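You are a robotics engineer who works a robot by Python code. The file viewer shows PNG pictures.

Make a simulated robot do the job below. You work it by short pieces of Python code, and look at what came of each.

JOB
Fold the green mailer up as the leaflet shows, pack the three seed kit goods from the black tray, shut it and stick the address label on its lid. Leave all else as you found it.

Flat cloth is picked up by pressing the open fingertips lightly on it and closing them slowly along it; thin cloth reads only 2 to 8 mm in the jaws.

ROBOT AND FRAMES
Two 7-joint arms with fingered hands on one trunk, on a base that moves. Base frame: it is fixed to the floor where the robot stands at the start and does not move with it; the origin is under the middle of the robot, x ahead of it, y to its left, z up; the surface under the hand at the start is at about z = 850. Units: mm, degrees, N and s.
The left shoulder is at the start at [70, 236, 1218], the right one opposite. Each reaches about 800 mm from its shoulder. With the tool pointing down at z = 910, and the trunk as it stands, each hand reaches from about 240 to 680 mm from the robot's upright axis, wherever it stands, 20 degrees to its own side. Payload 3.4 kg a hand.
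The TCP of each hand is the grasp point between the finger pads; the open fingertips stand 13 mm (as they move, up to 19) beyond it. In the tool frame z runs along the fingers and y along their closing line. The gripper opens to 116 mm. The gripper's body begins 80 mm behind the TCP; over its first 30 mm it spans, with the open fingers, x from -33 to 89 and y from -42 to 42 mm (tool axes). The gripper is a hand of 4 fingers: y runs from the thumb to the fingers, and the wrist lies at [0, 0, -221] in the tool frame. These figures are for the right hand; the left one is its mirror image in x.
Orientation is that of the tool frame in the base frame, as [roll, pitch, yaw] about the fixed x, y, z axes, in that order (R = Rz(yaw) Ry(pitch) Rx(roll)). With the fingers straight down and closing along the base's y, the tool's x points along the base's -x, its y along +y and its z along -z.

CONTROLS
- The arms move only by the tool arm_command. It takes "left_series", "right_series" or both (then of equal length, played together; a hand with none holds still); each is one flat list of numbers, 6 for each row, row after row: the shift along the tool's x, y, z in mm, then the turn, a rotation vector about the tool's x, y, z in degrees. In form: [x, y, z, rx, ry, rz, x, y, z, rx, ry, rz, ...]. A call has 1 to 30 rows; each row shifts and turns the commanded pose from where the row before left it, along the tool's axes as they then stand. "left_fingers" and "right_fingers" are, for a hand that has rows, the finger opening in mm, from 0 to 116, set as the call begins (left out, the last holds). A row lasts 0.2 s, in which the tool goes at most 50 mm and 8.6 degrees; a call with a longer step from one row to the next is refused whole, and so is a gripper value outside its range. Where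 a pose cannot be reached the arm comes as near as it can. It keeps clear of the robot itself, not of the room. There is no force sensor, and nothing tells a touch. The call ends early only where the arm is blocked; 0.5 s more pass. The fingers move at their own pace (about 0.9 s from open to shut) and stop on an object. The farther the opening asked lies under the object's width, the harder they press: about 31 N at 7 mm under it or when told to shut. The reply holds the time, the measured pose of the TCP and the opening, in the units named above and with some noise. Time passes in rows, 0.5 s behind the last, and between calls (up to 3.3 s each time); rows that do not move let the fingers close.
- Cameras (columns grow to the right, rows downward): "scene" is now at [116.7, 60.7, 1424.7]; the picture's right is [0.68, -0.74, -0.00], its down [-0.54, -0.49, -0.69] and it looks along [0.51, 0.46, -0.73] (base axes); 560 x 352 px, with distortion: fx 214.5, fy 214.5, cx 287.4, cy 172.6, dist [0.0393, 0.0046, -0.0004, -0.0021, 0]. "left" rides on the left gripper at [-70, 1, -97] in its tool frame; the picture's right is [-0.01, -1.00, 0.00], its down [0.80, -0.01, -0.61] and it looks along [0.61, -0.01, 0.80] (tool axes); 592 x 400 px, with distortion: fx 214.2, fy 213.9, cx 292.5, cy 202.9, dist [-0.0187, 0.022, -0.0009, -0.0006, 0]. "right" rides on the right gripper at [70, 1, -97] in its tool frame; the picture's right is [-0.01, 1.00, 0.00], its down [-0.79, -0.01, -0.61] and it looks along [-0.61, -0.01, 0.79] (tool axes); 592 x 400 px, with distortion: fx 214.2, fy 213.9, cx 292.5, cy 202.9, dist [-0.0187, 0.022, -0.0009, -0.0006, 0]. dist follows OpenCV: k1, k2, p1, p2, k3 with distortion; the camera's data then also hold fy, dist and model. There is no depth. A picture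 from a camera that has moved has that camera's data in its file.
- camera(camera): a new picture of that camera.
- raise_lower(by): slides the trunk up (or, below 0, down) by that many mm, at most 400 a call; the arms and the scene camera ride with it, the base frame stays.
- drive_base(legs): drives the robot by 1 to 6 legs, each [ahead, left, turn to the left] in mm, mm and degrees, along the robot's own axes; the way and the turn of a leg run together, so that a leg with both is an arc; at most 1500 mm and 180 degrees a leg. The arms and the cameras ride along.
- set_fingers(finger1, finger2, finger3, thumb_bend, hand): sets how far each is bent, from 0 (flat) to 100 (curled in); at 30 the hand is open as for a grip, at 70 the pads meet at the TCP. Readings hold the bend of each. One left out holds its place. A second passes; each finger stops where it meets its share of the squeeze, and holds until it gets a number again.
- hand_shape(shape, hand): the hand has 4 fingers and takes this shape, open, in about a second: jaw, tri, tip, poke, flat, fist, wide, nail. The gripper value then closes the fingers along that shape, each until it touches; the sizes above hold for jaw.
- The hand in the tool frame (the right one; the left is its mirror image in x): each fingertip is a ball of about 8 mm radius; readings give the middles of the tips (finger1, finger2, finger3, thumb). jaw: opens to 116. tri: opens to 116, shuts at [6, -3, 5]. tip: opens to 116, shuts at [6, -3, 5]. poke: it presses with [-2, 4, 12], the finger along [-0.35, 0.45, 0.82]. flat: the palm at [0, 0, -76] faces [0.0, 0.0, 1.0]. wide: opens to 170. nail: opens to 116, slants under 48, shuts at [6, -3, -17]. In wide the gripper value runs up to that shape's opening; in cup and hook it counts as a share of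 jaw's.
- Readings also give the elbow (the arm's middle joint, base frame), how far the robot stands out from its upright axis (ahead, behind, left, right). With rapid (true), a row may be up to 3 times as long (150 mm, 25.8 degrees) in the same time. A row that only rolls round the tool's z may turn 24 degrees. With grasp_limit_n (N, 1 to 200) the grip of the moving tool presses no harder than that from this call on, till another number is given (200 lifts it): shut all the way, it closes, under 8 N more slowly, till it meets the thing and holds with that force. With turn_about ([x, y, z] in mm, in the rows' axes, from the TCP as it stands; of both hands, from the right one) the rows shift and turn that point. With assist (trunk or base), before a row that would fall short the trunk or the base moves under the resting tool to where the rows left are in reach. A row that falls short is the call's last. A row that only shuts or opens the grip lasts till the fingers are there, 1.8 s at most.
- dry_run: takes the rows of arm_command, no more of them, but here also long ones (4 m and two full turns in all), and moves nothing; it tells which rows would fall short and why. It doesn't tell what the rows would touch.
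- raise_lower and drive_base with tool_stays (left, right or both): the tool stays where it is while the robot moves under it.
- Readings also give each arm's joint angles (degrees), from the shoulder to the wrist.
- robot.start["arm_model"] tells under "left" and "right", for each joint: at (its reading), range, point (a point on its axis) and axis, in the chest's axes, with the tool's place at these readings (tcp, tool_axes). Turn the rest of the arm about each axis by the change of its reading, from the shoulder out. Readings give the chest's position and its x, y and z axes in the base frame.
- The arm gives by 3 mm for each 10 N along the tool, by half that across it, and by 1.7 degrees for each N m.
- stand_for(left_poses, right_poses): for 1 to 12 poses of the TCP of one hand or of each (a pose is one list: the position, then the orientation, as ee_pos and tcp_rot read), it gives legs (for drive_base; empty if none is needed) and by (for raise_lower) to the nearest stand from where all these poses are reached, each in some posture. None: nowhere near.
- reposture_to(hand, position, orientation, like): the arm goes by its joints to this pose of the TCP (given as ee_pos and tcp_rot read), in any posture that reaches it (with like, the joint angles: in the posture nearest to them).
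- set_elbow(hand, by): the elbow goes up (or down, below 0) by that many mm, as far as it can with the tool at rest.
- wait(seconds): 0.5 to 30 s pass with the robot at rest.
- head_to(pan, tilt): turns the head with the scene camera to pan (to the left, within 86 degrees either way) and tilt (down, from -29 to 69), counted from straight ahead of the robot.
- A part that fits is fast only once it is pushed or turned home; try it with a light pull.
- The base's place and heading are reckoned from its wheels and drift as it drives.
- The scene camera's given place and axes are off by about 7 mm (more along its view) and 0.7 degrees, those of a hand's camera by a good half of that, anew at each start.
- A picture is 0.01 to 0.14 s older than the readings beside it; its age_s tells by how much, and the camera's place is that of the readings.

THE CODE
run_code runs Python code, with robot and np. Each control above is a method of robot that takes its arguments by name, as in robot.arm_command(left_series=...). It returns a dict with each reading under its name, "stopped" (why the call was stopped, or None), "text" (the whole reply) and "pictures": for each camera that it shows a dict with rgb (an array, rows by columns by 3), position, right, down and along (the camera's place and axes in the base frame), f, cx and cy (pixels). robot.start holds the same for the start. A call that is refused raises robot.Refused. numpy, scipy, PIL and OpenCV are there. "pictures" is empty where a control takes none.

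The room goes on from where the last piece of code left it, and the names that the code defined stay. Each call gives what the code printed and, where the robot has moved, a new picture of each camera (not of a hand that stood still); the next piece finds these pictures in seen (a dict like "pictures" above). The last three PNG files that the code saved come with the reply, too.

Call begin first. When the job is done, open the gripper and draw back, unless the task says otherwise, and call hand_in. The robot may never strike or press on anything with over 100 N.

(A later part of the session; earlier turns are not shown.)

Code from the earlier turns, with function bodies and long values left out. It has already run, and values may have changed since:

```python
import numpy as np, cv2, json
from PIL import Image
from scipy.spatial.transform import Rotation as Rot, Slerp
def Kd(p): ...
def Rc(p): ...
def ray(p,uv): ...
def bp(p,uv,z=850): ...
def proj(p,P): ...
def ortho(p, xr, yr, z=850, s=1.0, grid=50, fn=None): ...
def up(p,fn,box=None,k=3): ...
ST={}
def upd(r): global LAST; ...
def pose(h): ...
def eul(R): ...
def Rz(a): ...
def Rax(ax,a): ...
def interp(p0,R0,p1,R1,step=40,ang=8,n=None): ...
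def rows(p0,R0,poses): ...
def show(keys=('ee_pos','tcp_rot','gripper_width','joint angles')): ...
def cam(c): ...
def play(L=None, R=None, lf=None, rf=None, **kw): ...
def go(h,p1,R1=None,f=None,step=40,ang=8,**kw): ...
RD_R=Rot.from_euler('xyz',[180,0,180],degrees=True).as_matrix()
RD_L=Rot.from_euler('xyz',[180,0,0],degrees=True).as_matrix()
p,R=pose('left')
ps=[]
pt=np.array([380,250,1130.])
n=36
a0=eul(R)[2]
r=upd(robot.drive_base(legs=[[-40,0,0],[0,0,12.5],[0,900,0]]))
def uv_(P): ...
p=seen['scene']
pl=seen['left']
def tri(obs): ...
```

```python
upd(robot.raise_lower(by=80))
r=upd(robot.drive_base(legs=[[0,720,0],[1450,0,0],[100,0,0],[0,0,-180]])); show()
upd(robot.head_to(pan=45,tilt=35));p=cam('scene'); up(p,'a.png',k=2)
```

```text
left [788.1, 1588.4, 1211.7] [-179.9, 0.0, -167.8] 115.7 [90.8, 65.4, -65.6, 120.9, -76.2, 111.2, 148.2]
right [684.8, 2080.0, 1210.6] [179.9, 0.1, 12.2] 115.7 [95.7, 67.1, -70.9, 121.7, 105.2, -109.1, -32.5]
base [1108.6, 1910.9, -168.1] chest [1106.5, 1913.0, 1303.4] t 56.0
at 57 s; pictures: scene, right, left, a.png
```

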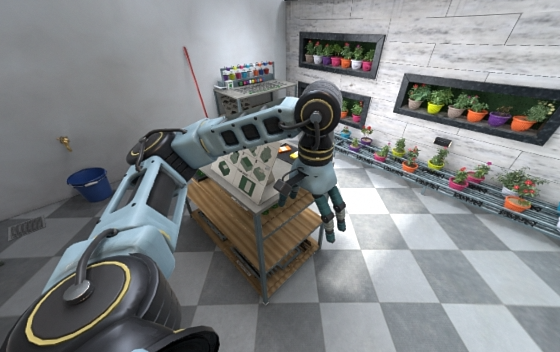

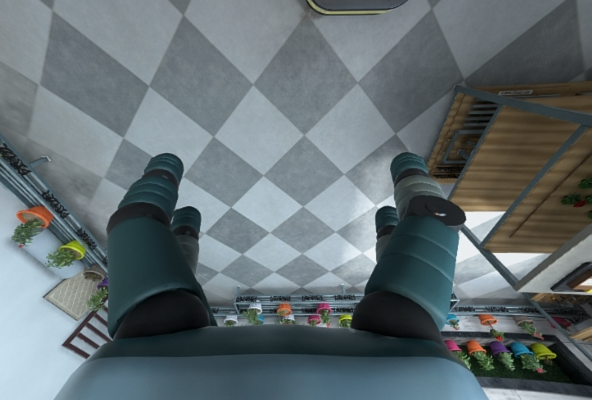

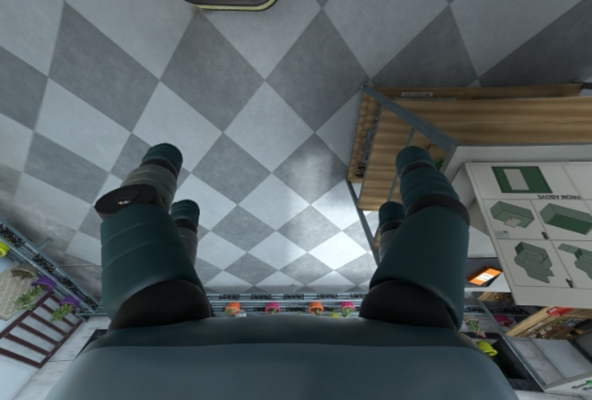

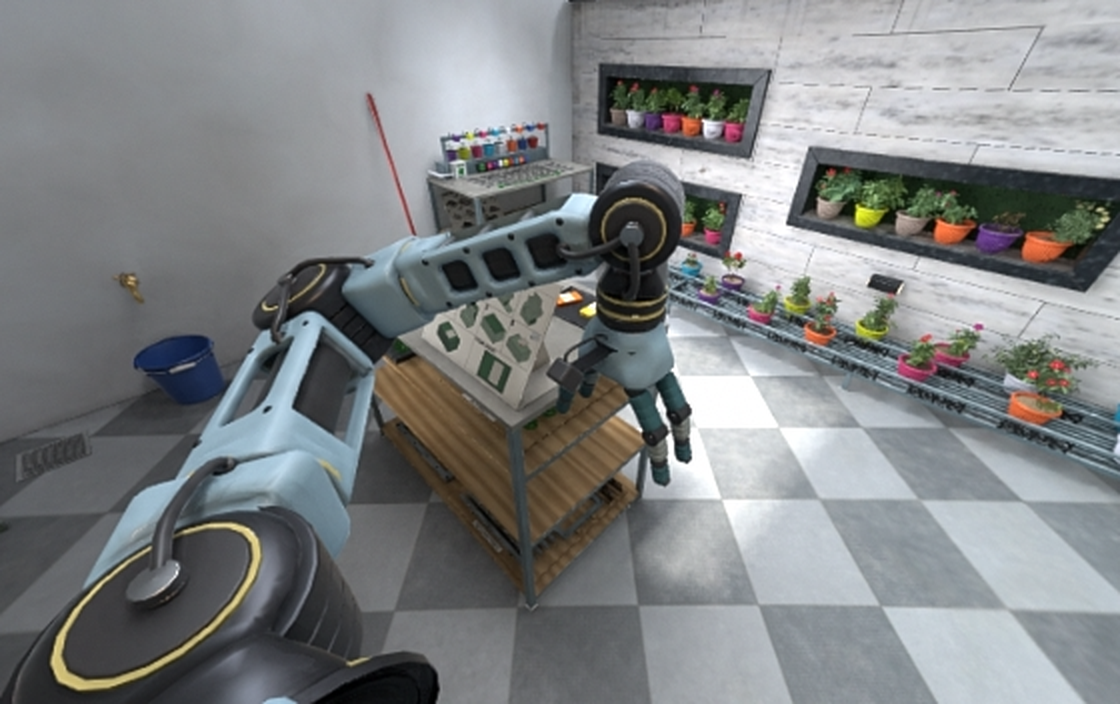

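```python
p=seen['scene']
print(uv_(bp(p,[[256,213]],850)),uv_(bp(p,[[266,303]],0)), uv_([1108.6,1910.9,0]))
r=upd(robot.drive_base(legs=[[0,800,0]])); show()
upd(robot.head_to(pan=0,tilt=40));p=cam('scene'); up(p,'a.png',k=3)
```

```text
[[1000.5 1002.1  850. ]] [[991.  984.8   0. ]] [[1490.2 1630.9    0. ]]
left [950.4, 812.3, 1211.1] [-180.0, 0.0, -168.0] 115.7 [90.8, 65.4, -65.6, 120.9, -76.2, 111.1, 148.2]
right [848.9, 1304.7, 1210.3] [179.9, 0.1, 12.0] 115.7 [95.7, 67.1, -70.9, 121.7, 105.2, -109.2, -32.5]
base [1271.1, 1136.1, -168.2] chest [1269.7, 1135.6, 1303.5] t 61.8
at 63 s; pictures: scene, right, left, a.png
```

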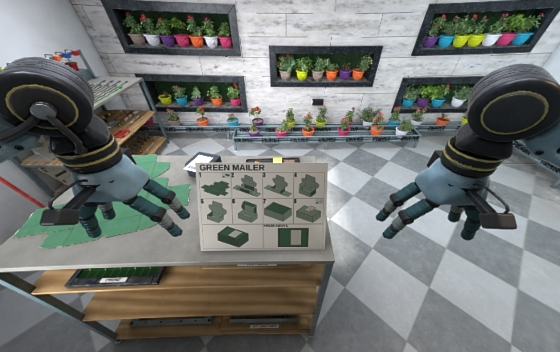

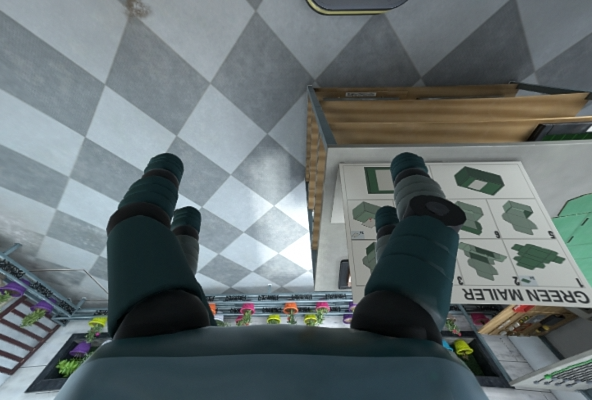

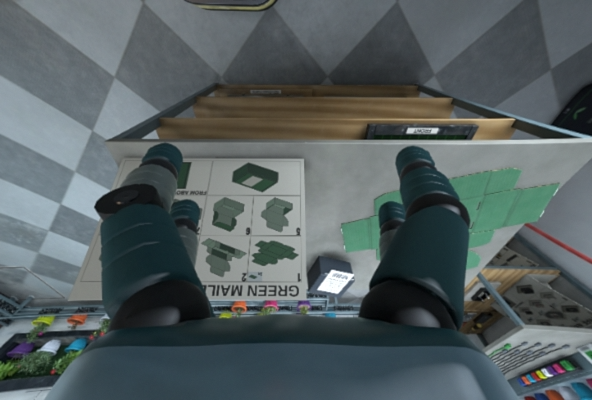

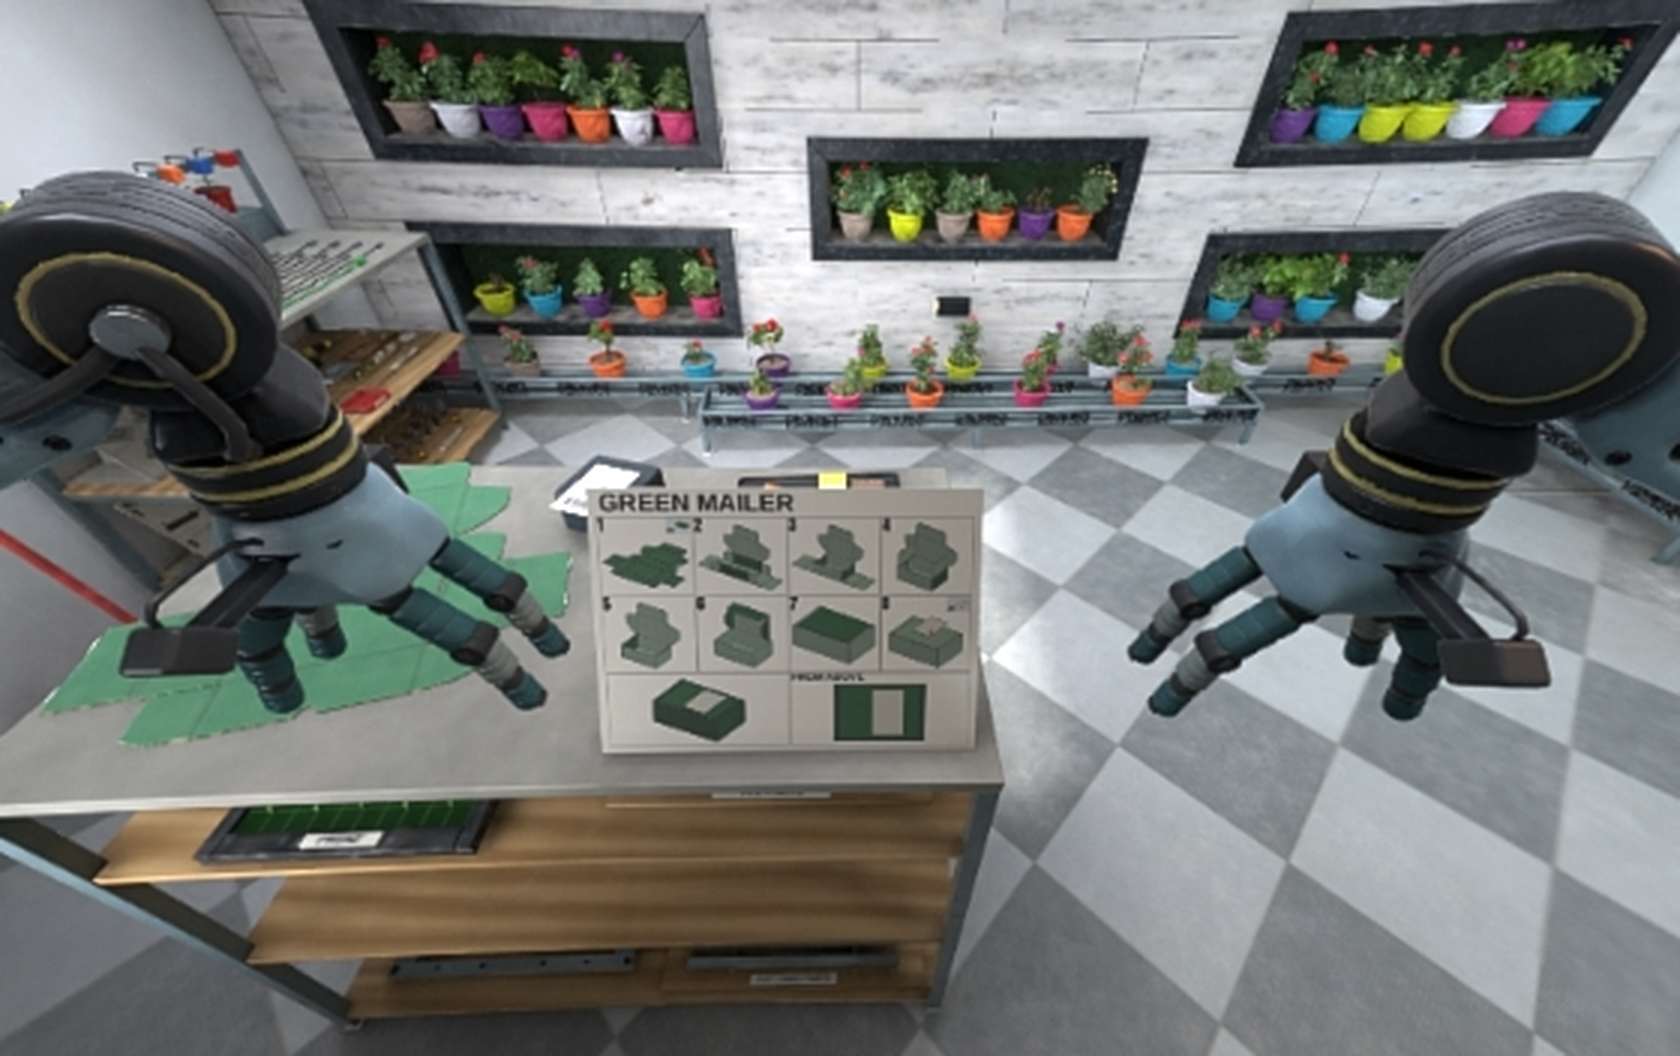

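```python
ps_,pl,pr=seen['scene'],seen['left'],seen['right']
TL=tri([(ps_,[195.7,163]),(pl,[306,300])]); print(TL)
TR=tri([(ps_,[327.7,163.3]),(pl,[69,301])]); print(TR)
BL=tri([(ps_,[201,251]),(pl,[304,158]),(pr,[520,161])]); print(BL)
BR=tri([(ps_,[324.7,250]),(pr,[339,164])]); print(BR)
for X in (TL,TR,BL,BR): print(uv_(X[0]))
print(uv_(pose('left')[0]),uv_(pose('right')[0]))
```

```text
(array([ 684.3,  729.7, 1123.3]), [array([0.1, 0.2]), array([0.2, 0.5])])
(array([ 594.7, 1117.4, 1119. ]), [array([-0.1, -0.3]), array([-0. , -0.5])])
(array([807.2, 748.2, 848.9]), [array([ 2.5, -0.6]), array([2. , 1.6]), array([ 2.7, -2.5])])
(array([ 694.9, 1149.7,  808.3]), [array([-0.2, -0.8]), array([-0.1, -1.1])])
[[ 824.   567.2 1123.3]]
[[ 819.1  965.  1119. ]]
[[948.  559.1 848.9]]
[[923.9 975.3 808.3]]
[[1101.2  590.7 1211.6]] [[1108.4 1092.5 1209. ]]
at 63 s; pictures: none, as the robot has not moved
```

```python
T=Rz(12.3)
def W(u,v,z): return T@np.array([u,v,z],float)
upd(robot.hand_shape(shape='wide',hand='left'))
def campose(h,c,look,downhint):
    # tool pose so that the hand camera sits at c, looks along look, picture-down close to downhint
    sx=-1 if h=='left' else 1
    al=np.array([-0.607*sx,0,0.795]); dn=np.array([-0.795*sx,0,-0.607]); rt=np.cross(dn,al)
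    a=np.array(look,float);a/=np.linalg.norm(a); d=np.array(downhint,float); d-=a*(a@d); d/=np.linalg.norm(d); r=np.cross(d,a)
    R=np.stack([r,d,a],1)@np.stack([rt,dn,al],1).T
    U,_,Vt=np.linalg.svd(R);R=U@Vt
    return np.array(c)-R@np.array([70*sx,1,-97]),R
nrm=W(np.cos(np.radians(25)),0,np.sin(np.radians(25)))
def leafpt(a,b): # a from left 0..400, b from top 0..300
    return W(822+128*b/300,565+a,1122-272*b/300)
LEAF=[]
for a in (100,):
    p,R=campose('left',leafpt(a,120)+nrm*215,-nrm,[0,0,1])
    print(p,eul(R),uv_(p))
    p0,R0=pose('left')
    print(robot.dry_run(left_series=rows(p0,R0,interp(p0,R0,p,R)))['text'])
    go('left',p,R)
    q=cam('left');LEAF.append(q); up(q['rgb'][::-1,::-1],'a.png',k=3)
```

```text
[ 797.5  853.5 1050.6] [-180.   -27.6 -167.7] [[ 961.   664.  1050.6]]
every row is in reach
left fingertips at the last pose, as now bent (base frame): [[801.0, 949.0, 1053.0], [768.0, 942.0, 1071.0], [808.0, 760.0, 1071.0], [840.0, 767.0, 1052.0]]
left at [ 797.8  855.  1049.5] err [ 0.3  1.5 -1.1] rot err [-0.2 -0.1 -0. ] w 166.8
at 66 s; pictures: scene, left, a.png
```

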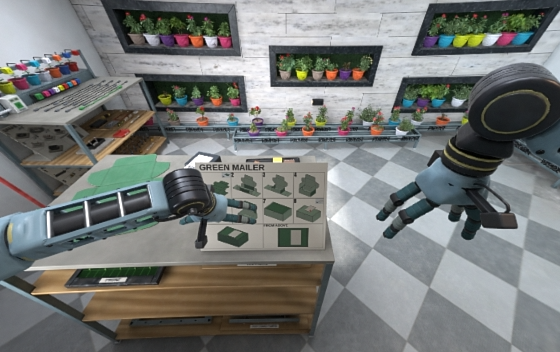

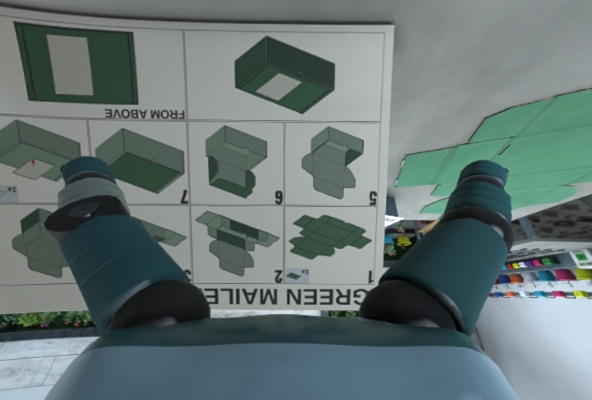

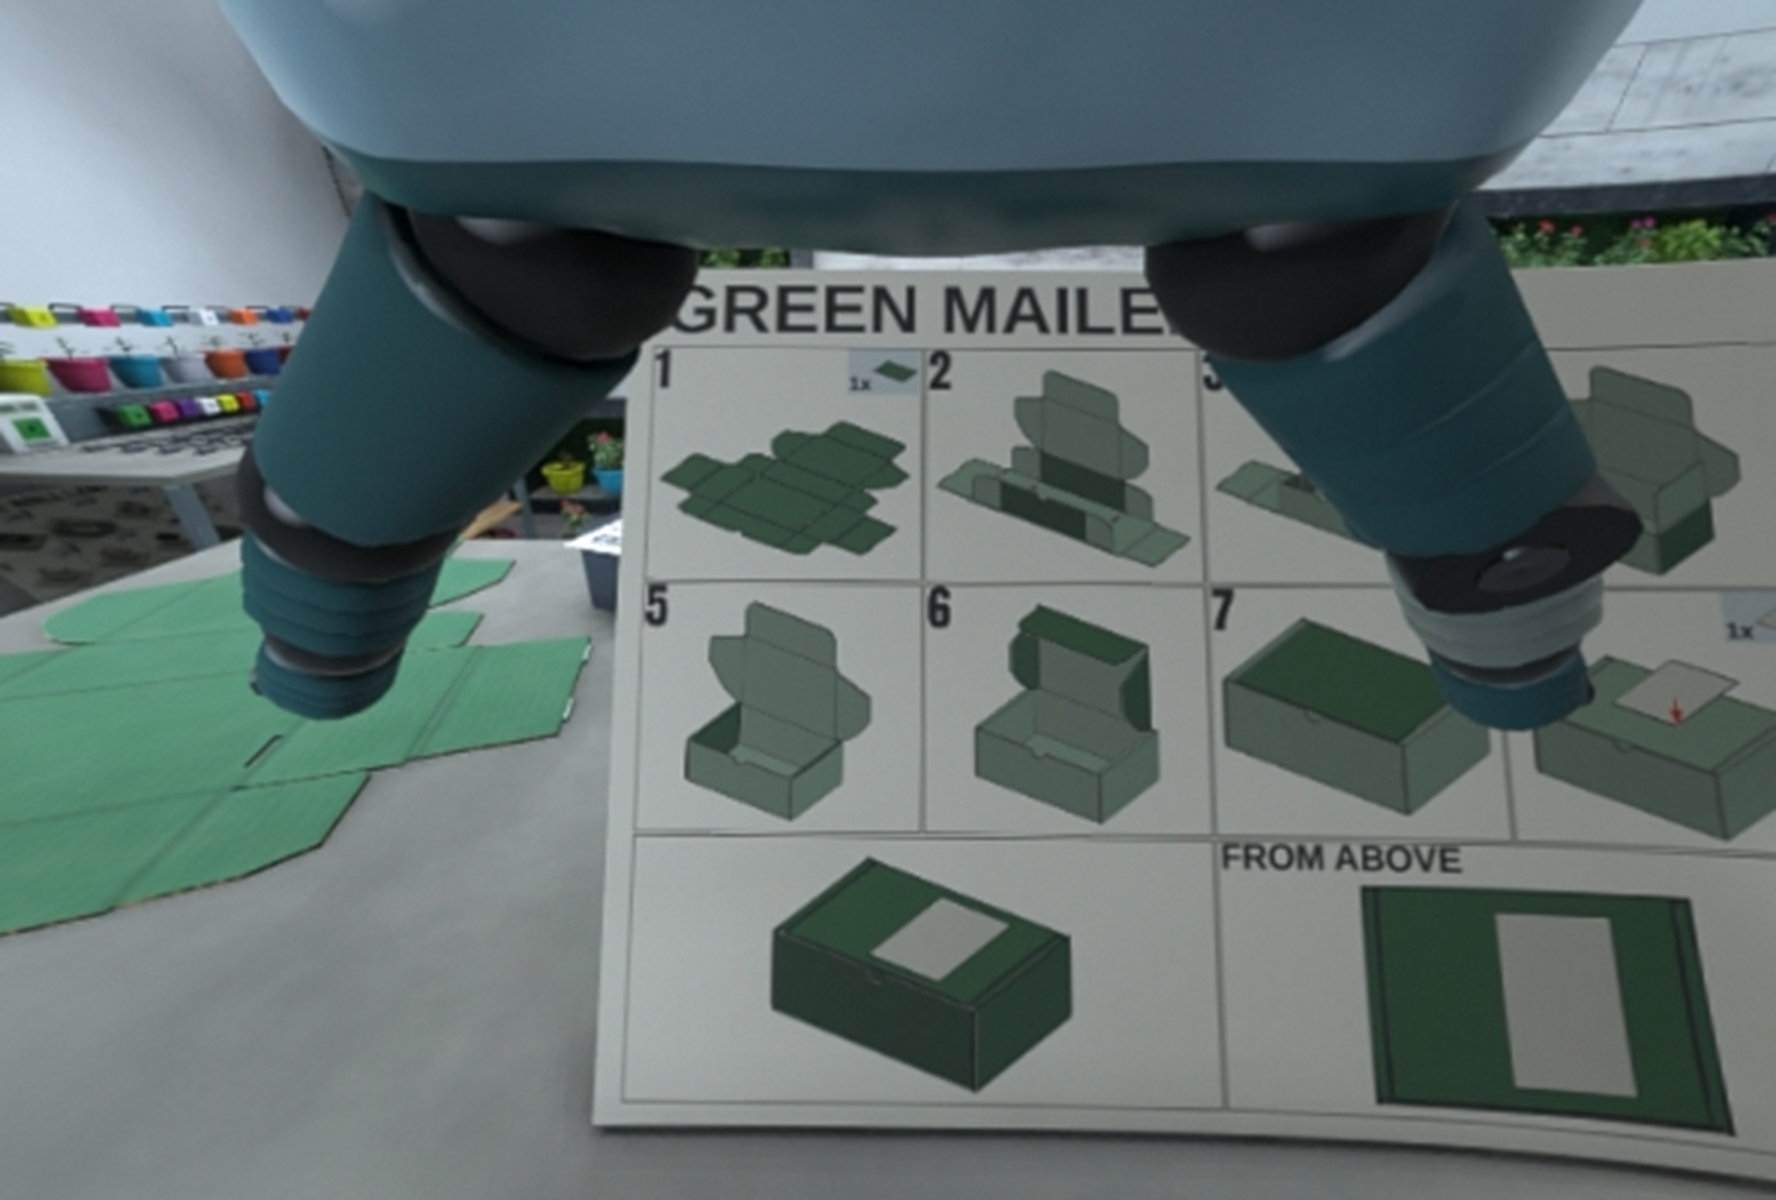

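```python
def rect(p,O,ex,ey,ar,br,s=3):
    A,B=np.meshgrid(np.arange(ar[0],ar[1],1/s),np.arange(br[0],br[1],1/s))
    P=O+A.ravel()[:,None]*ex+B.ravel()[:,None]*ey
    uv=proj(p,P).astype(np.float32)
    return cv2.remap(p['rgb'],uv[:,0].reshape(A.shape),uv[:,1].reshape(A.shape),cv2.INTER_CUBIC)
O=leafpt(0,0);ex=leafpt(1,0)-O;ey=leafpt(0,1)-O
p,R=campose('left',leafpt(295,120)+nrm*200,-nrm,[0,0,1])
go('left',p,R)
q=cam('left');LEAF.append(q)
Image.fromarray(rect(q,O,ex,ey,(150,420),(-10,310),4)).save('a.png')
p,R=campose('left',leafpt(245,125)+nrm*195,-nrm,[0,0,1])
go('left',p,R)
q=cam('left');LEAF.append(q)
Image.fromarray(rect(q,O,ex,ey,(100,400),(-10,220),5)).save('b.png')
```

```text
left at [ 743.7 1041.2 1044.8] err [1.  0.1 0.5] rot err [-0.4 -0.1  0.1] w 166.8
left at [ 750.1  991.7 1038.8] err [-0.9 -0.1  1.2] rot err [ 0.6  0.1 -0. ] w 166.8
at 70 s; pictures: scene, left, a.png, b.png
```

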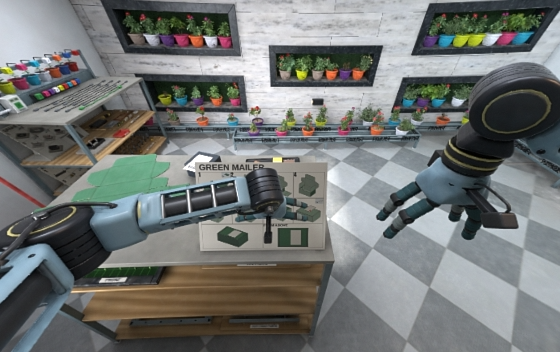

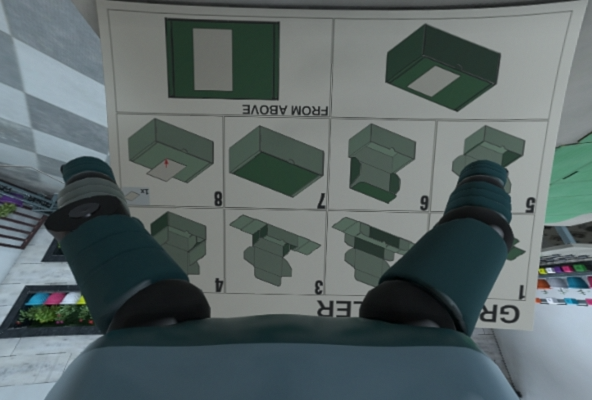

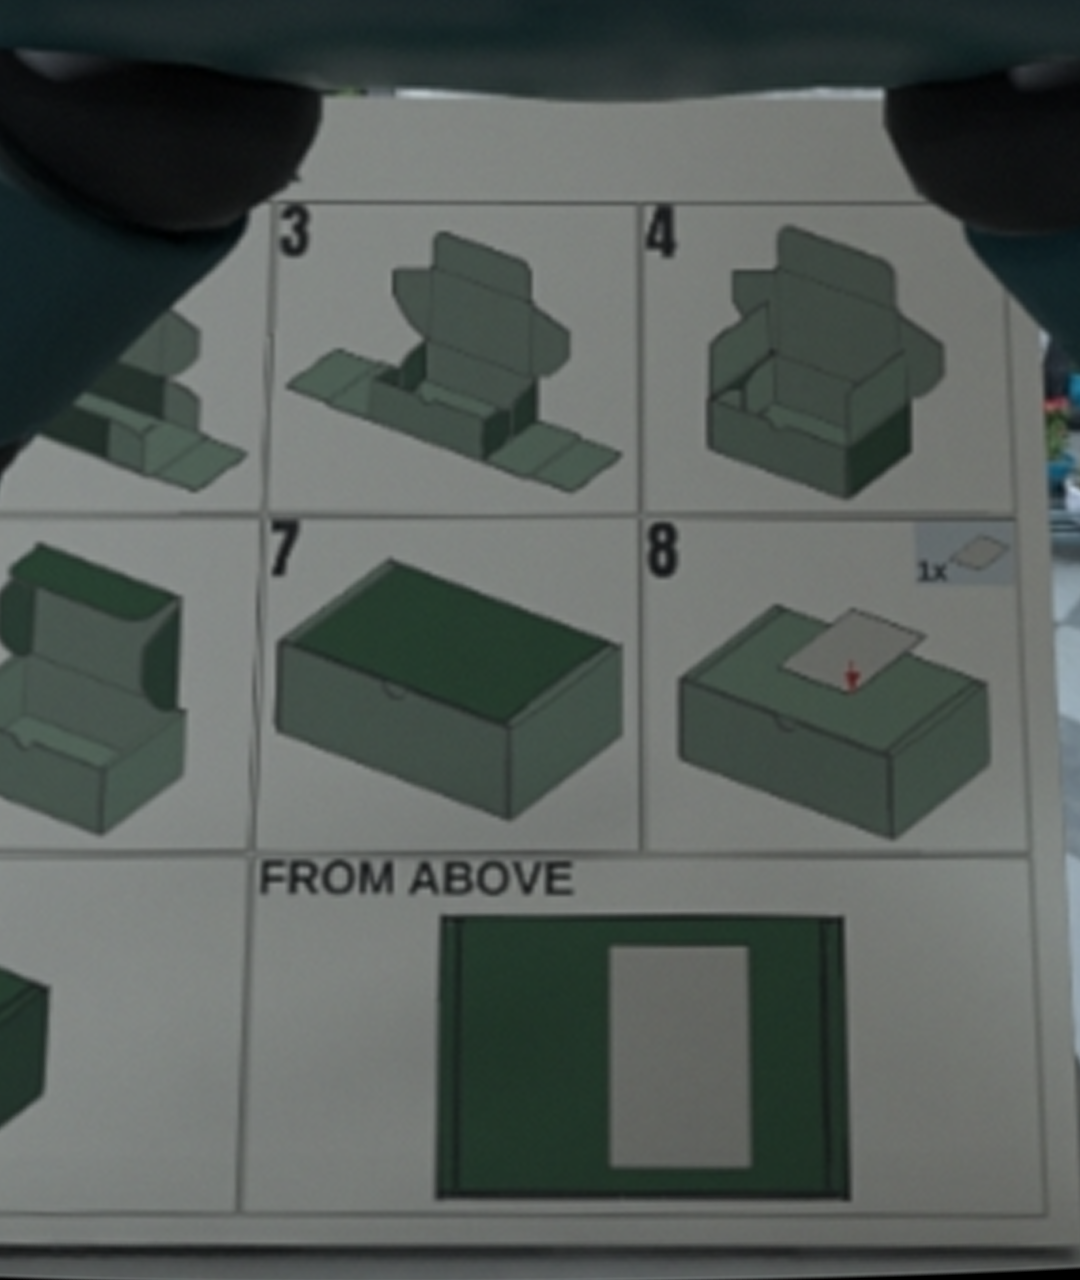

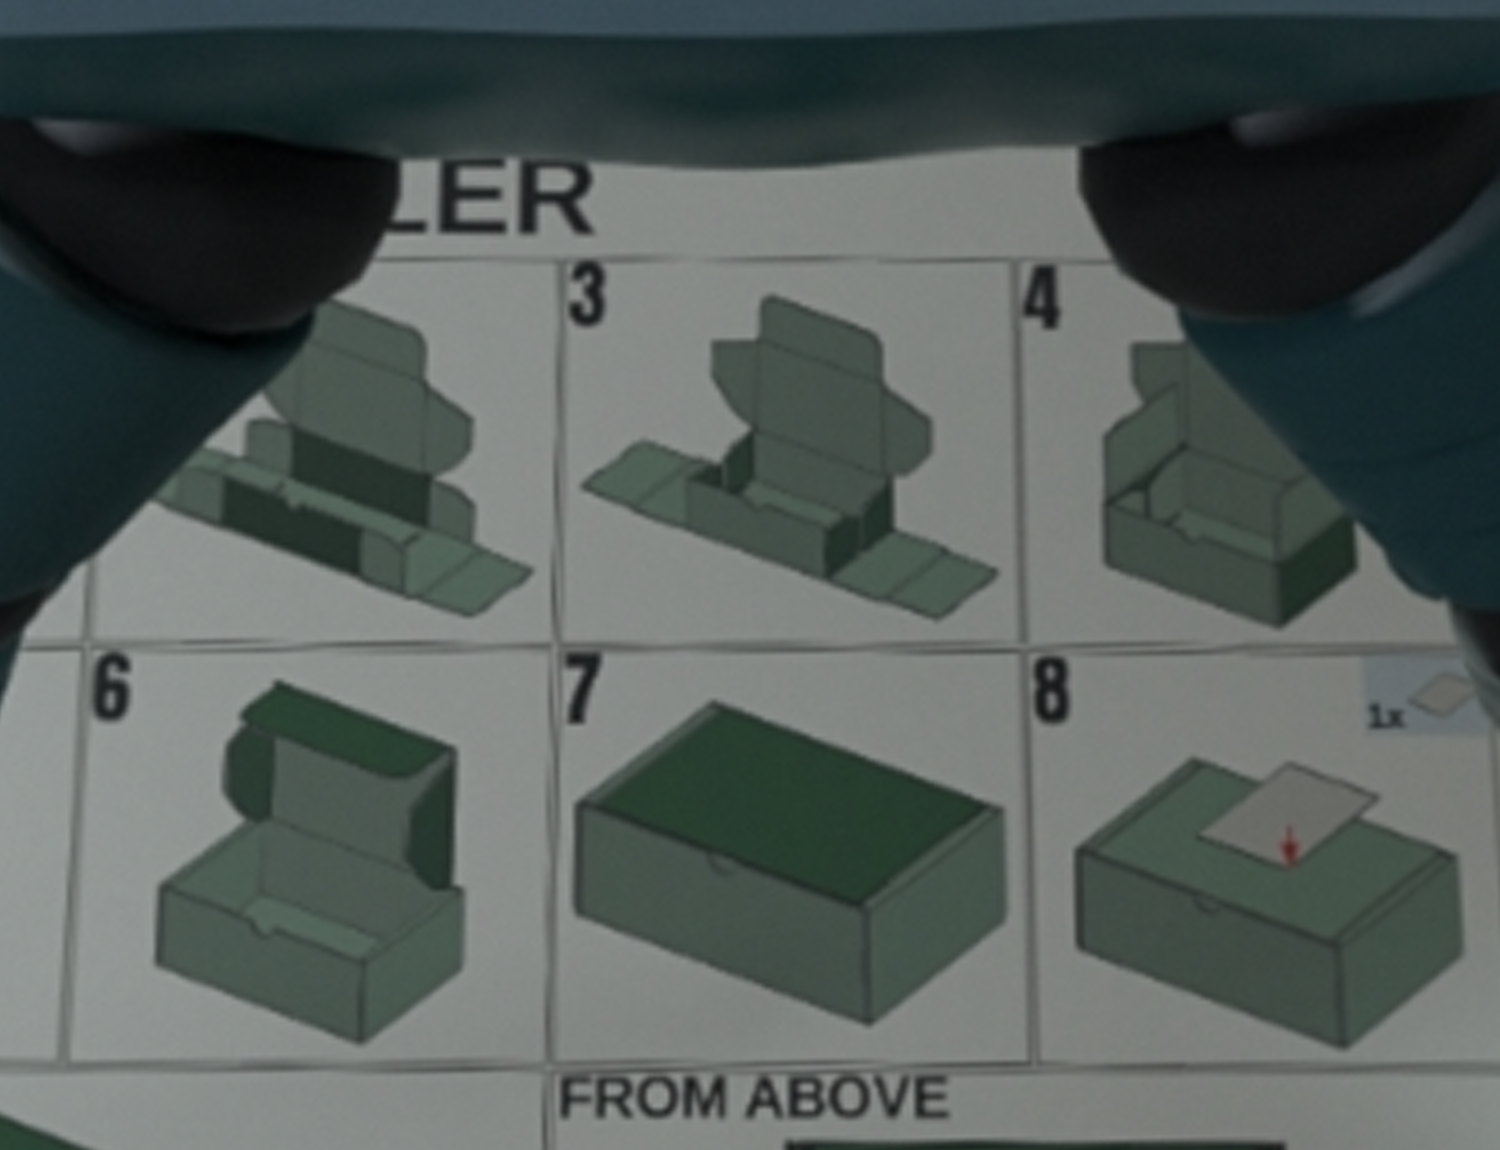

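```python
HB=ST['robot x, y, heading'][2]
go('left',W(1090,750,1200),Rz(HB)@RD_L)
go('left',W(1100,590,1210),Rz(HB)@RD_L)
upd(robot.hand_shape(shape='jaw',hand='left'))
r=upd(robot.drive_base(legs=[[0,480,0],[0,0,15]])); show()
upd(robot.head_to(pan=0,tilt=50));p=cam('scene'); up(p,'a.png',k=3)
```

```text
left at [ 906.5  962.5 1199.6] err [ 1.3 -2.5 -0.4] rot err [-0.   0.5 -0.3] w 166.8
left at [ 949.4  809.6 1209.5] err [ 0.3 -1.2 -0.5] rot err [ 0.  -0.1  0.3] w 166.8
left [1140.4, 270.8, 1209.4] [180.0, 0.2, -153.0] 114.6 [100.0, 67.2, -78.0, 121.2, -75.2, 105.9, 146.6]
right [917.5, 720.8, 1210.3] [179.9, 0.0, 27.0] 115.7 [92.9, 67.5, -69.6, 122.5, 103.8, -108.6, -32.6]
base [1370.9, 667.1, -153.1] chest [1367.5, 667.1, 1312.4] t 78.2
at 79 s; pictures: scene, right, left, a.png
```

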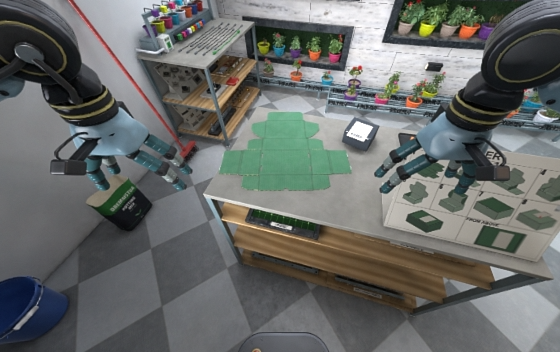

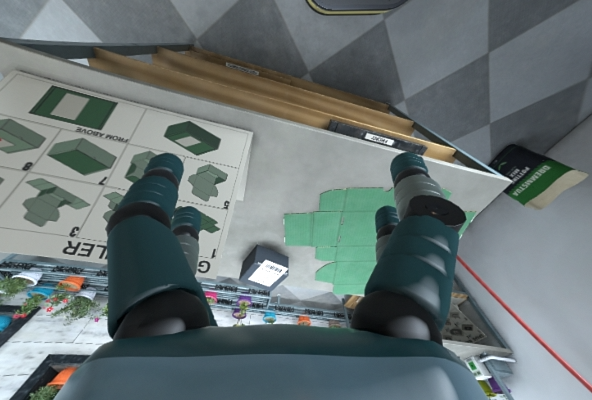

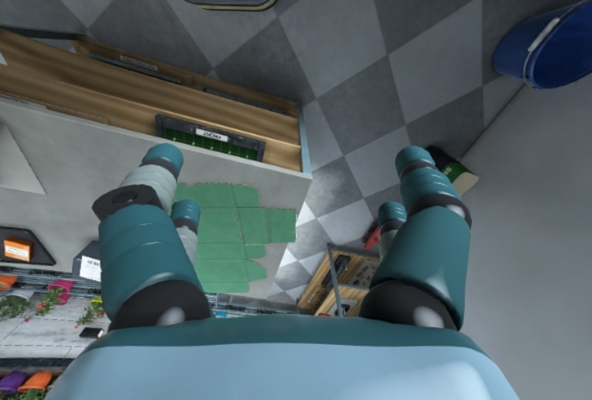

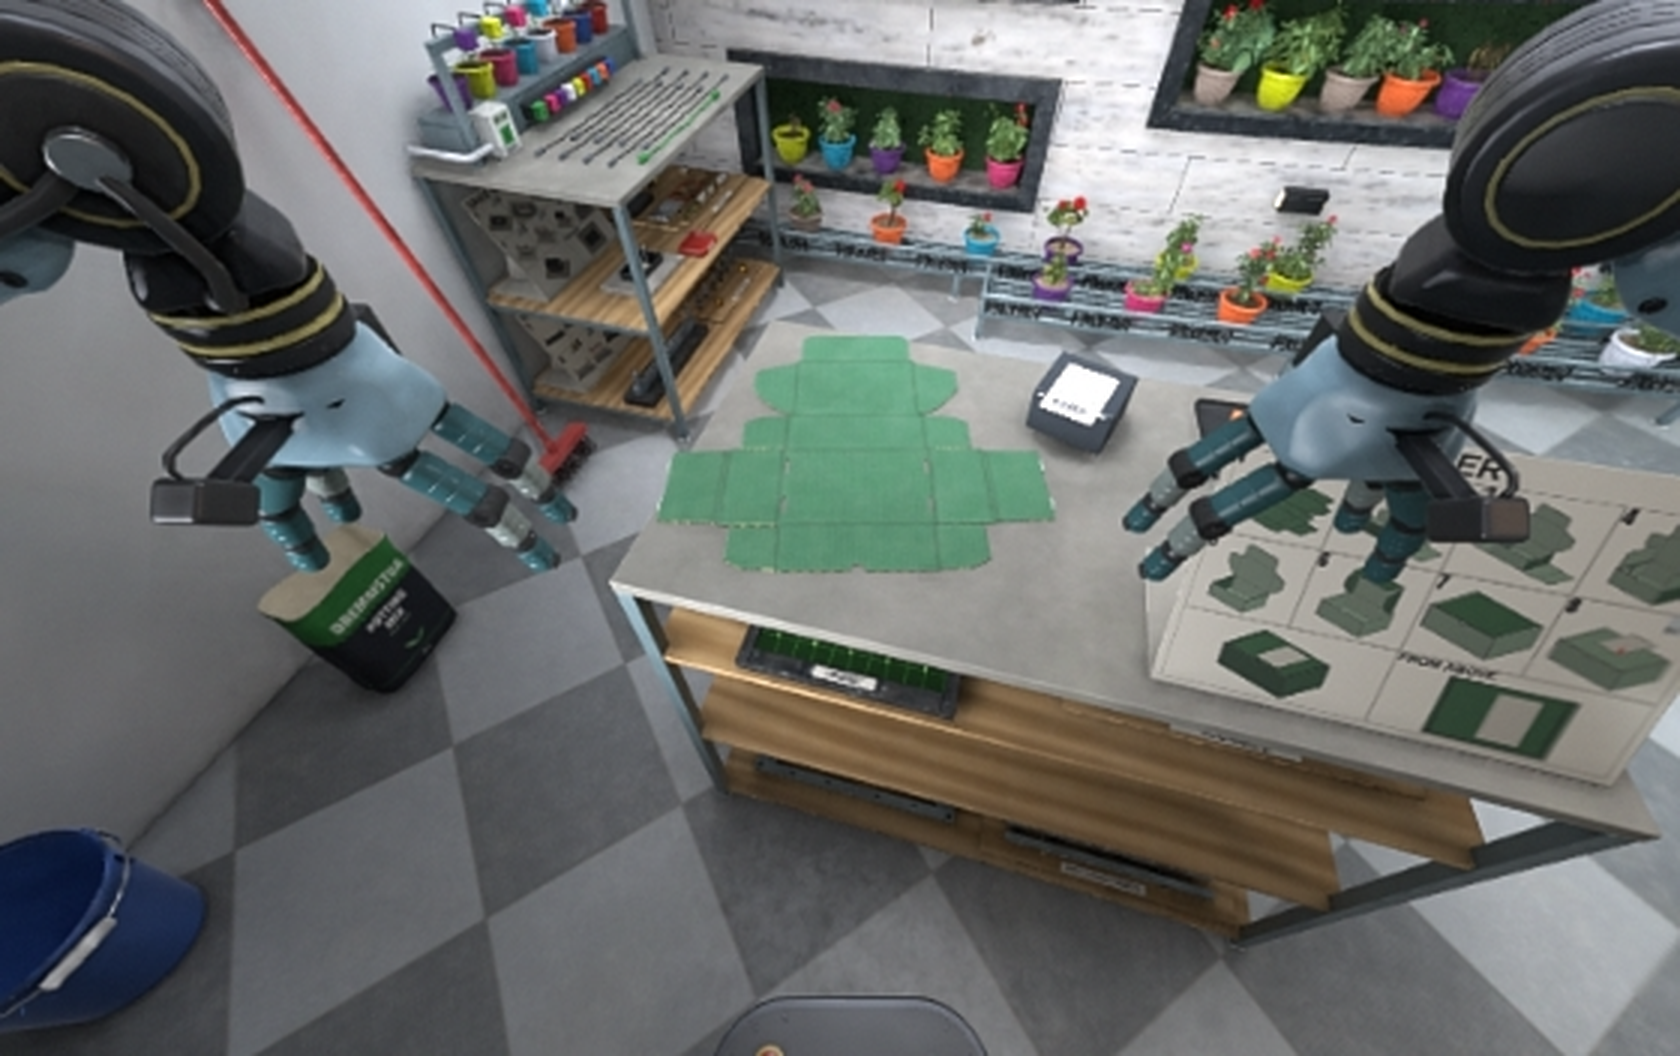

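```python
FR={'o':np.array([1370.9,667.1,0]),'a':-153.1}
def toF(P): return (np.array(P,float)-FR['o'])@Rz(FR['a'])
def fromF(P): return np.array(P,float)@Rz(FR['a']).T+FR['o']
def picF(p):
    q=dict(p); R=Rz(FR['a']); q['position']=toF(p['position'])
    for k in('right','down','along'): q[k]=np.array(p[k])@R
    q['raw']=p
    return q
def pose(h):
    return toF(ST[h+'_ee_pos']),Rz(FR['a']).T@Rot.from_euler('xyz',ST[h+'_tcp_rot'],degrees=True).as_matrix()
def cam(c): return picF(robot.camera(camera=c)['pictures'][c])
def baseF():
    b=ST['robot x, y, heading']; return toF([b[0],b[1],0])[:2],(b[2]-FR['a']+180)%360-180
def show():
    for h in('left','right'):
        p,R=pose(h); print(h,p,eul(R),ST[h+'_gripper_width'],ST[h+'_joint angles'],'elbow',toF(ST[h+'_elbow']))
    print('base',baseF(),'chest',toF(ST['chest position']),'t',ST['clock'])
p=picF(seen['scene'])
ortho(p,(300,1250),(-800,450),fn='a.png',s=1.1);
print('legs',bp(p,[[242,264],[411,316]],0)); print('base front',bp(p,[[285,332]],250),bp(p,[[285,332]],300))
print('table',bp(p,[[203.5,194],[552,278],[258,107]],850))
show()
```

```text
legs [[ 595.2  304.7    0. ]
 [ 315.7 -718.     0. ]]
base front [[218.5   9.6 250. ]] [[215.2   9.2 300. ]]
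table [[ 585.1  309.1  850. ]
 [ 314.6 -723.4  850. ]
 [1145.8  157.8  850. ]]
left [ 384.6  249.6 1209.4] [179.9   0.2   0.1] 114.6 [100.0, 67.2, -78.0, 121.2, -75.2, 105.9, 146.6] elbow [ 201.   477.  1340.4]
right [ 379.7 -252.5 1210.5] [ 180.     0.1 -179.9] 115.7 [93.0, 67.5, -69.6, 122.6, 103.8, -108.6, -32.5] elbow [ 198.7 -480.9 1329.5]
base (array([0. , 0.1]), 0.0) chest [   2.8   -1.  1312.4] t 79.3
at 79 s; pictures: a.png
```

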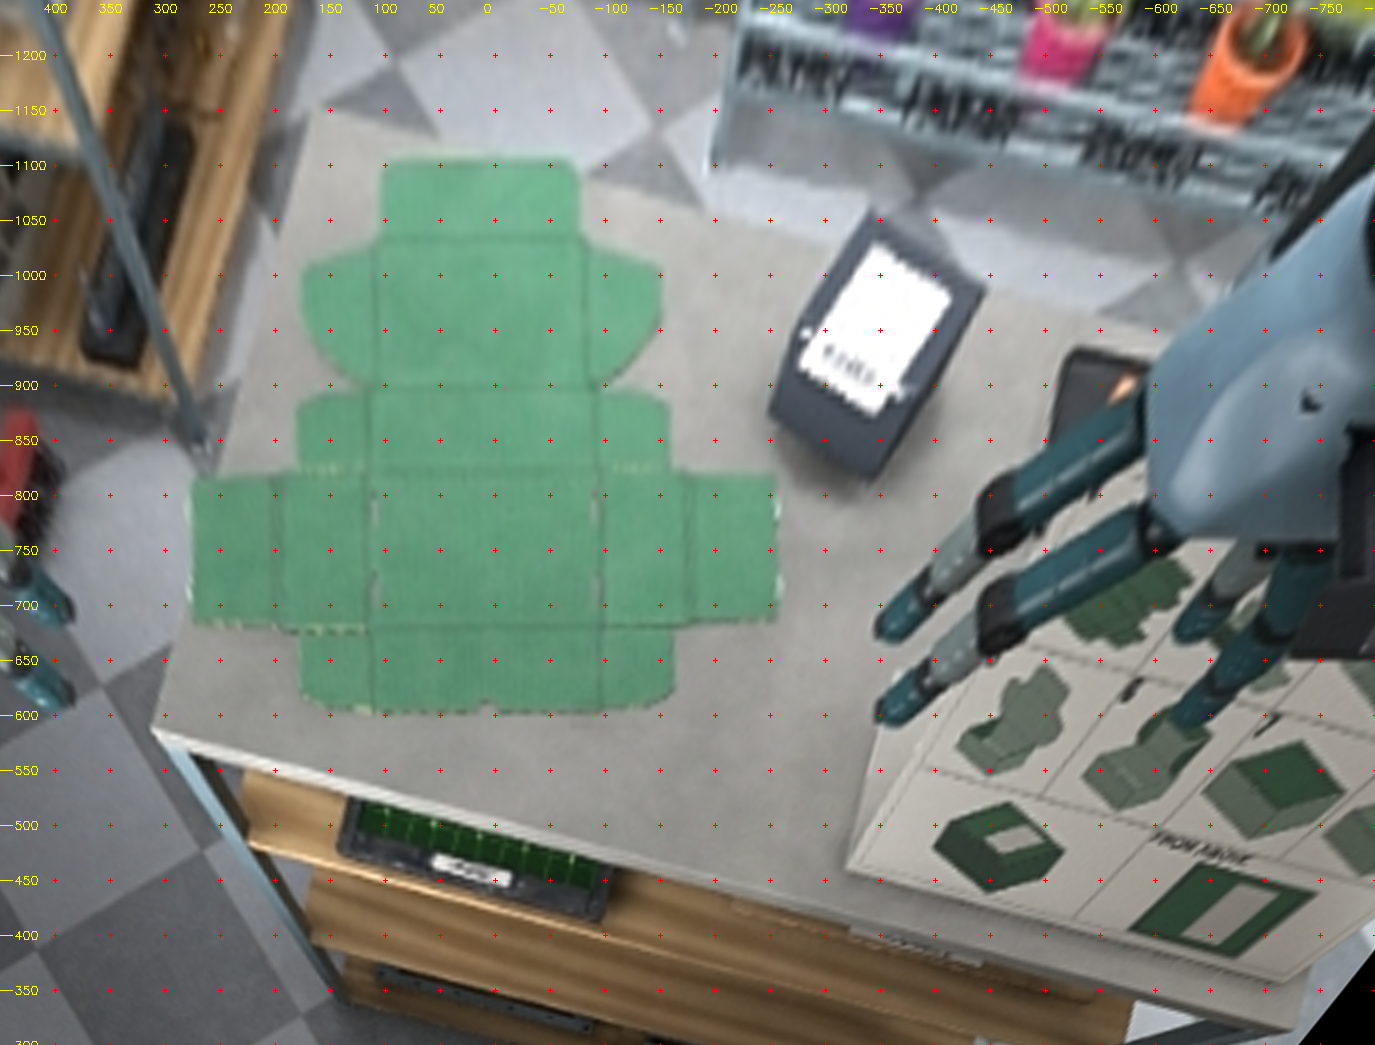

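```python
upd(robot.drive_base(legs=[[190,8,0]])); show()
upd(robot.head_to(pan=-35,tilt=30))
ims=[]
for sh in ['nail','tip','poke','flat','fist','tri']:
    r=upd(robot.hand_shape(shape=sh,hand='right'))
    print(sh,ST['right_gripper_width'],ST['right_bend'],ST['right_fingertips'])
    ims.append(cam('right')['rgb'])
up(np.vstack([np.hstack(ims[:3]),np.hstack(ims[3:])]),'a.png',k=1)
```

```text
left [ 569.3  256.2 1209.4] [180.   -0.1   0.1] 114.6 [100.1, 67.3, -78.0, 121.4, -75.1, 105.9, 146.7] elbow [ 390.5  485.9 1343.6]
right [ 563.2 -247.7 1212.5] [179.9   0.1 179.9] 115.7 [93.0, 67.6, -69.5, 122.8, 103.9, -108.6, -32.5] elbow [ 385.3 -474.3 1331.7]
base (array([188.8,   5.6]), -0.30000000000001137) chest [ 188.5    5.6 1312. ] t 81.2
nail 115.7 [30.0, 30.0, 30.0, 30.0] [[19.4, 66.3, 5.7], [-19.8, 66.0, 4.7], [-18.5, -66.7, 5.6], [18.9, -65.8, 5.1]]
tip 115.7 [30.0, 30.0, 30.0, 30.0] [[19.4, 66.3, 5.7], [-19.8, 66.0, 4.7], [-18.5, -66.7, 5.6], [18.9, -65.8, 5.1]]
poke 0.0 [74.0, 73.0, 73.0, 24.0] [[19.3, 11.5, -18.6], [-18.6, 10.7, -16.9], [-19.0, -11.4, -17.0], [3.2, 3.0, 6.5]]
flat 0.0 [58.0, 64.0, 64.0, 0.0] [[18.9, 18.5, 15.8], [-19.6, 11.0, 12.6], [-19.1, -11.4, 13.2], [9.2, 17.2, 2.5]]
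fist 0.0 [79.0, 68.0, 71.0, 70.0] [[19.3, -15.1, 0.6], [-19.4, 5.9, 12.3], [-20.1, -1.3, 9.4], [8.3, -1.5, 6.1]]
tri 114.4 [41.0, 37.0, 39.0, 31.0] [[19.6, 48.7, 9.7], [-19.2, 55.2, 7.7], [-19.6, -52.1, 8.4], [17.4, -59.2, 7.2]]
at 89 s; pictures: scene, right, left, a.png
```

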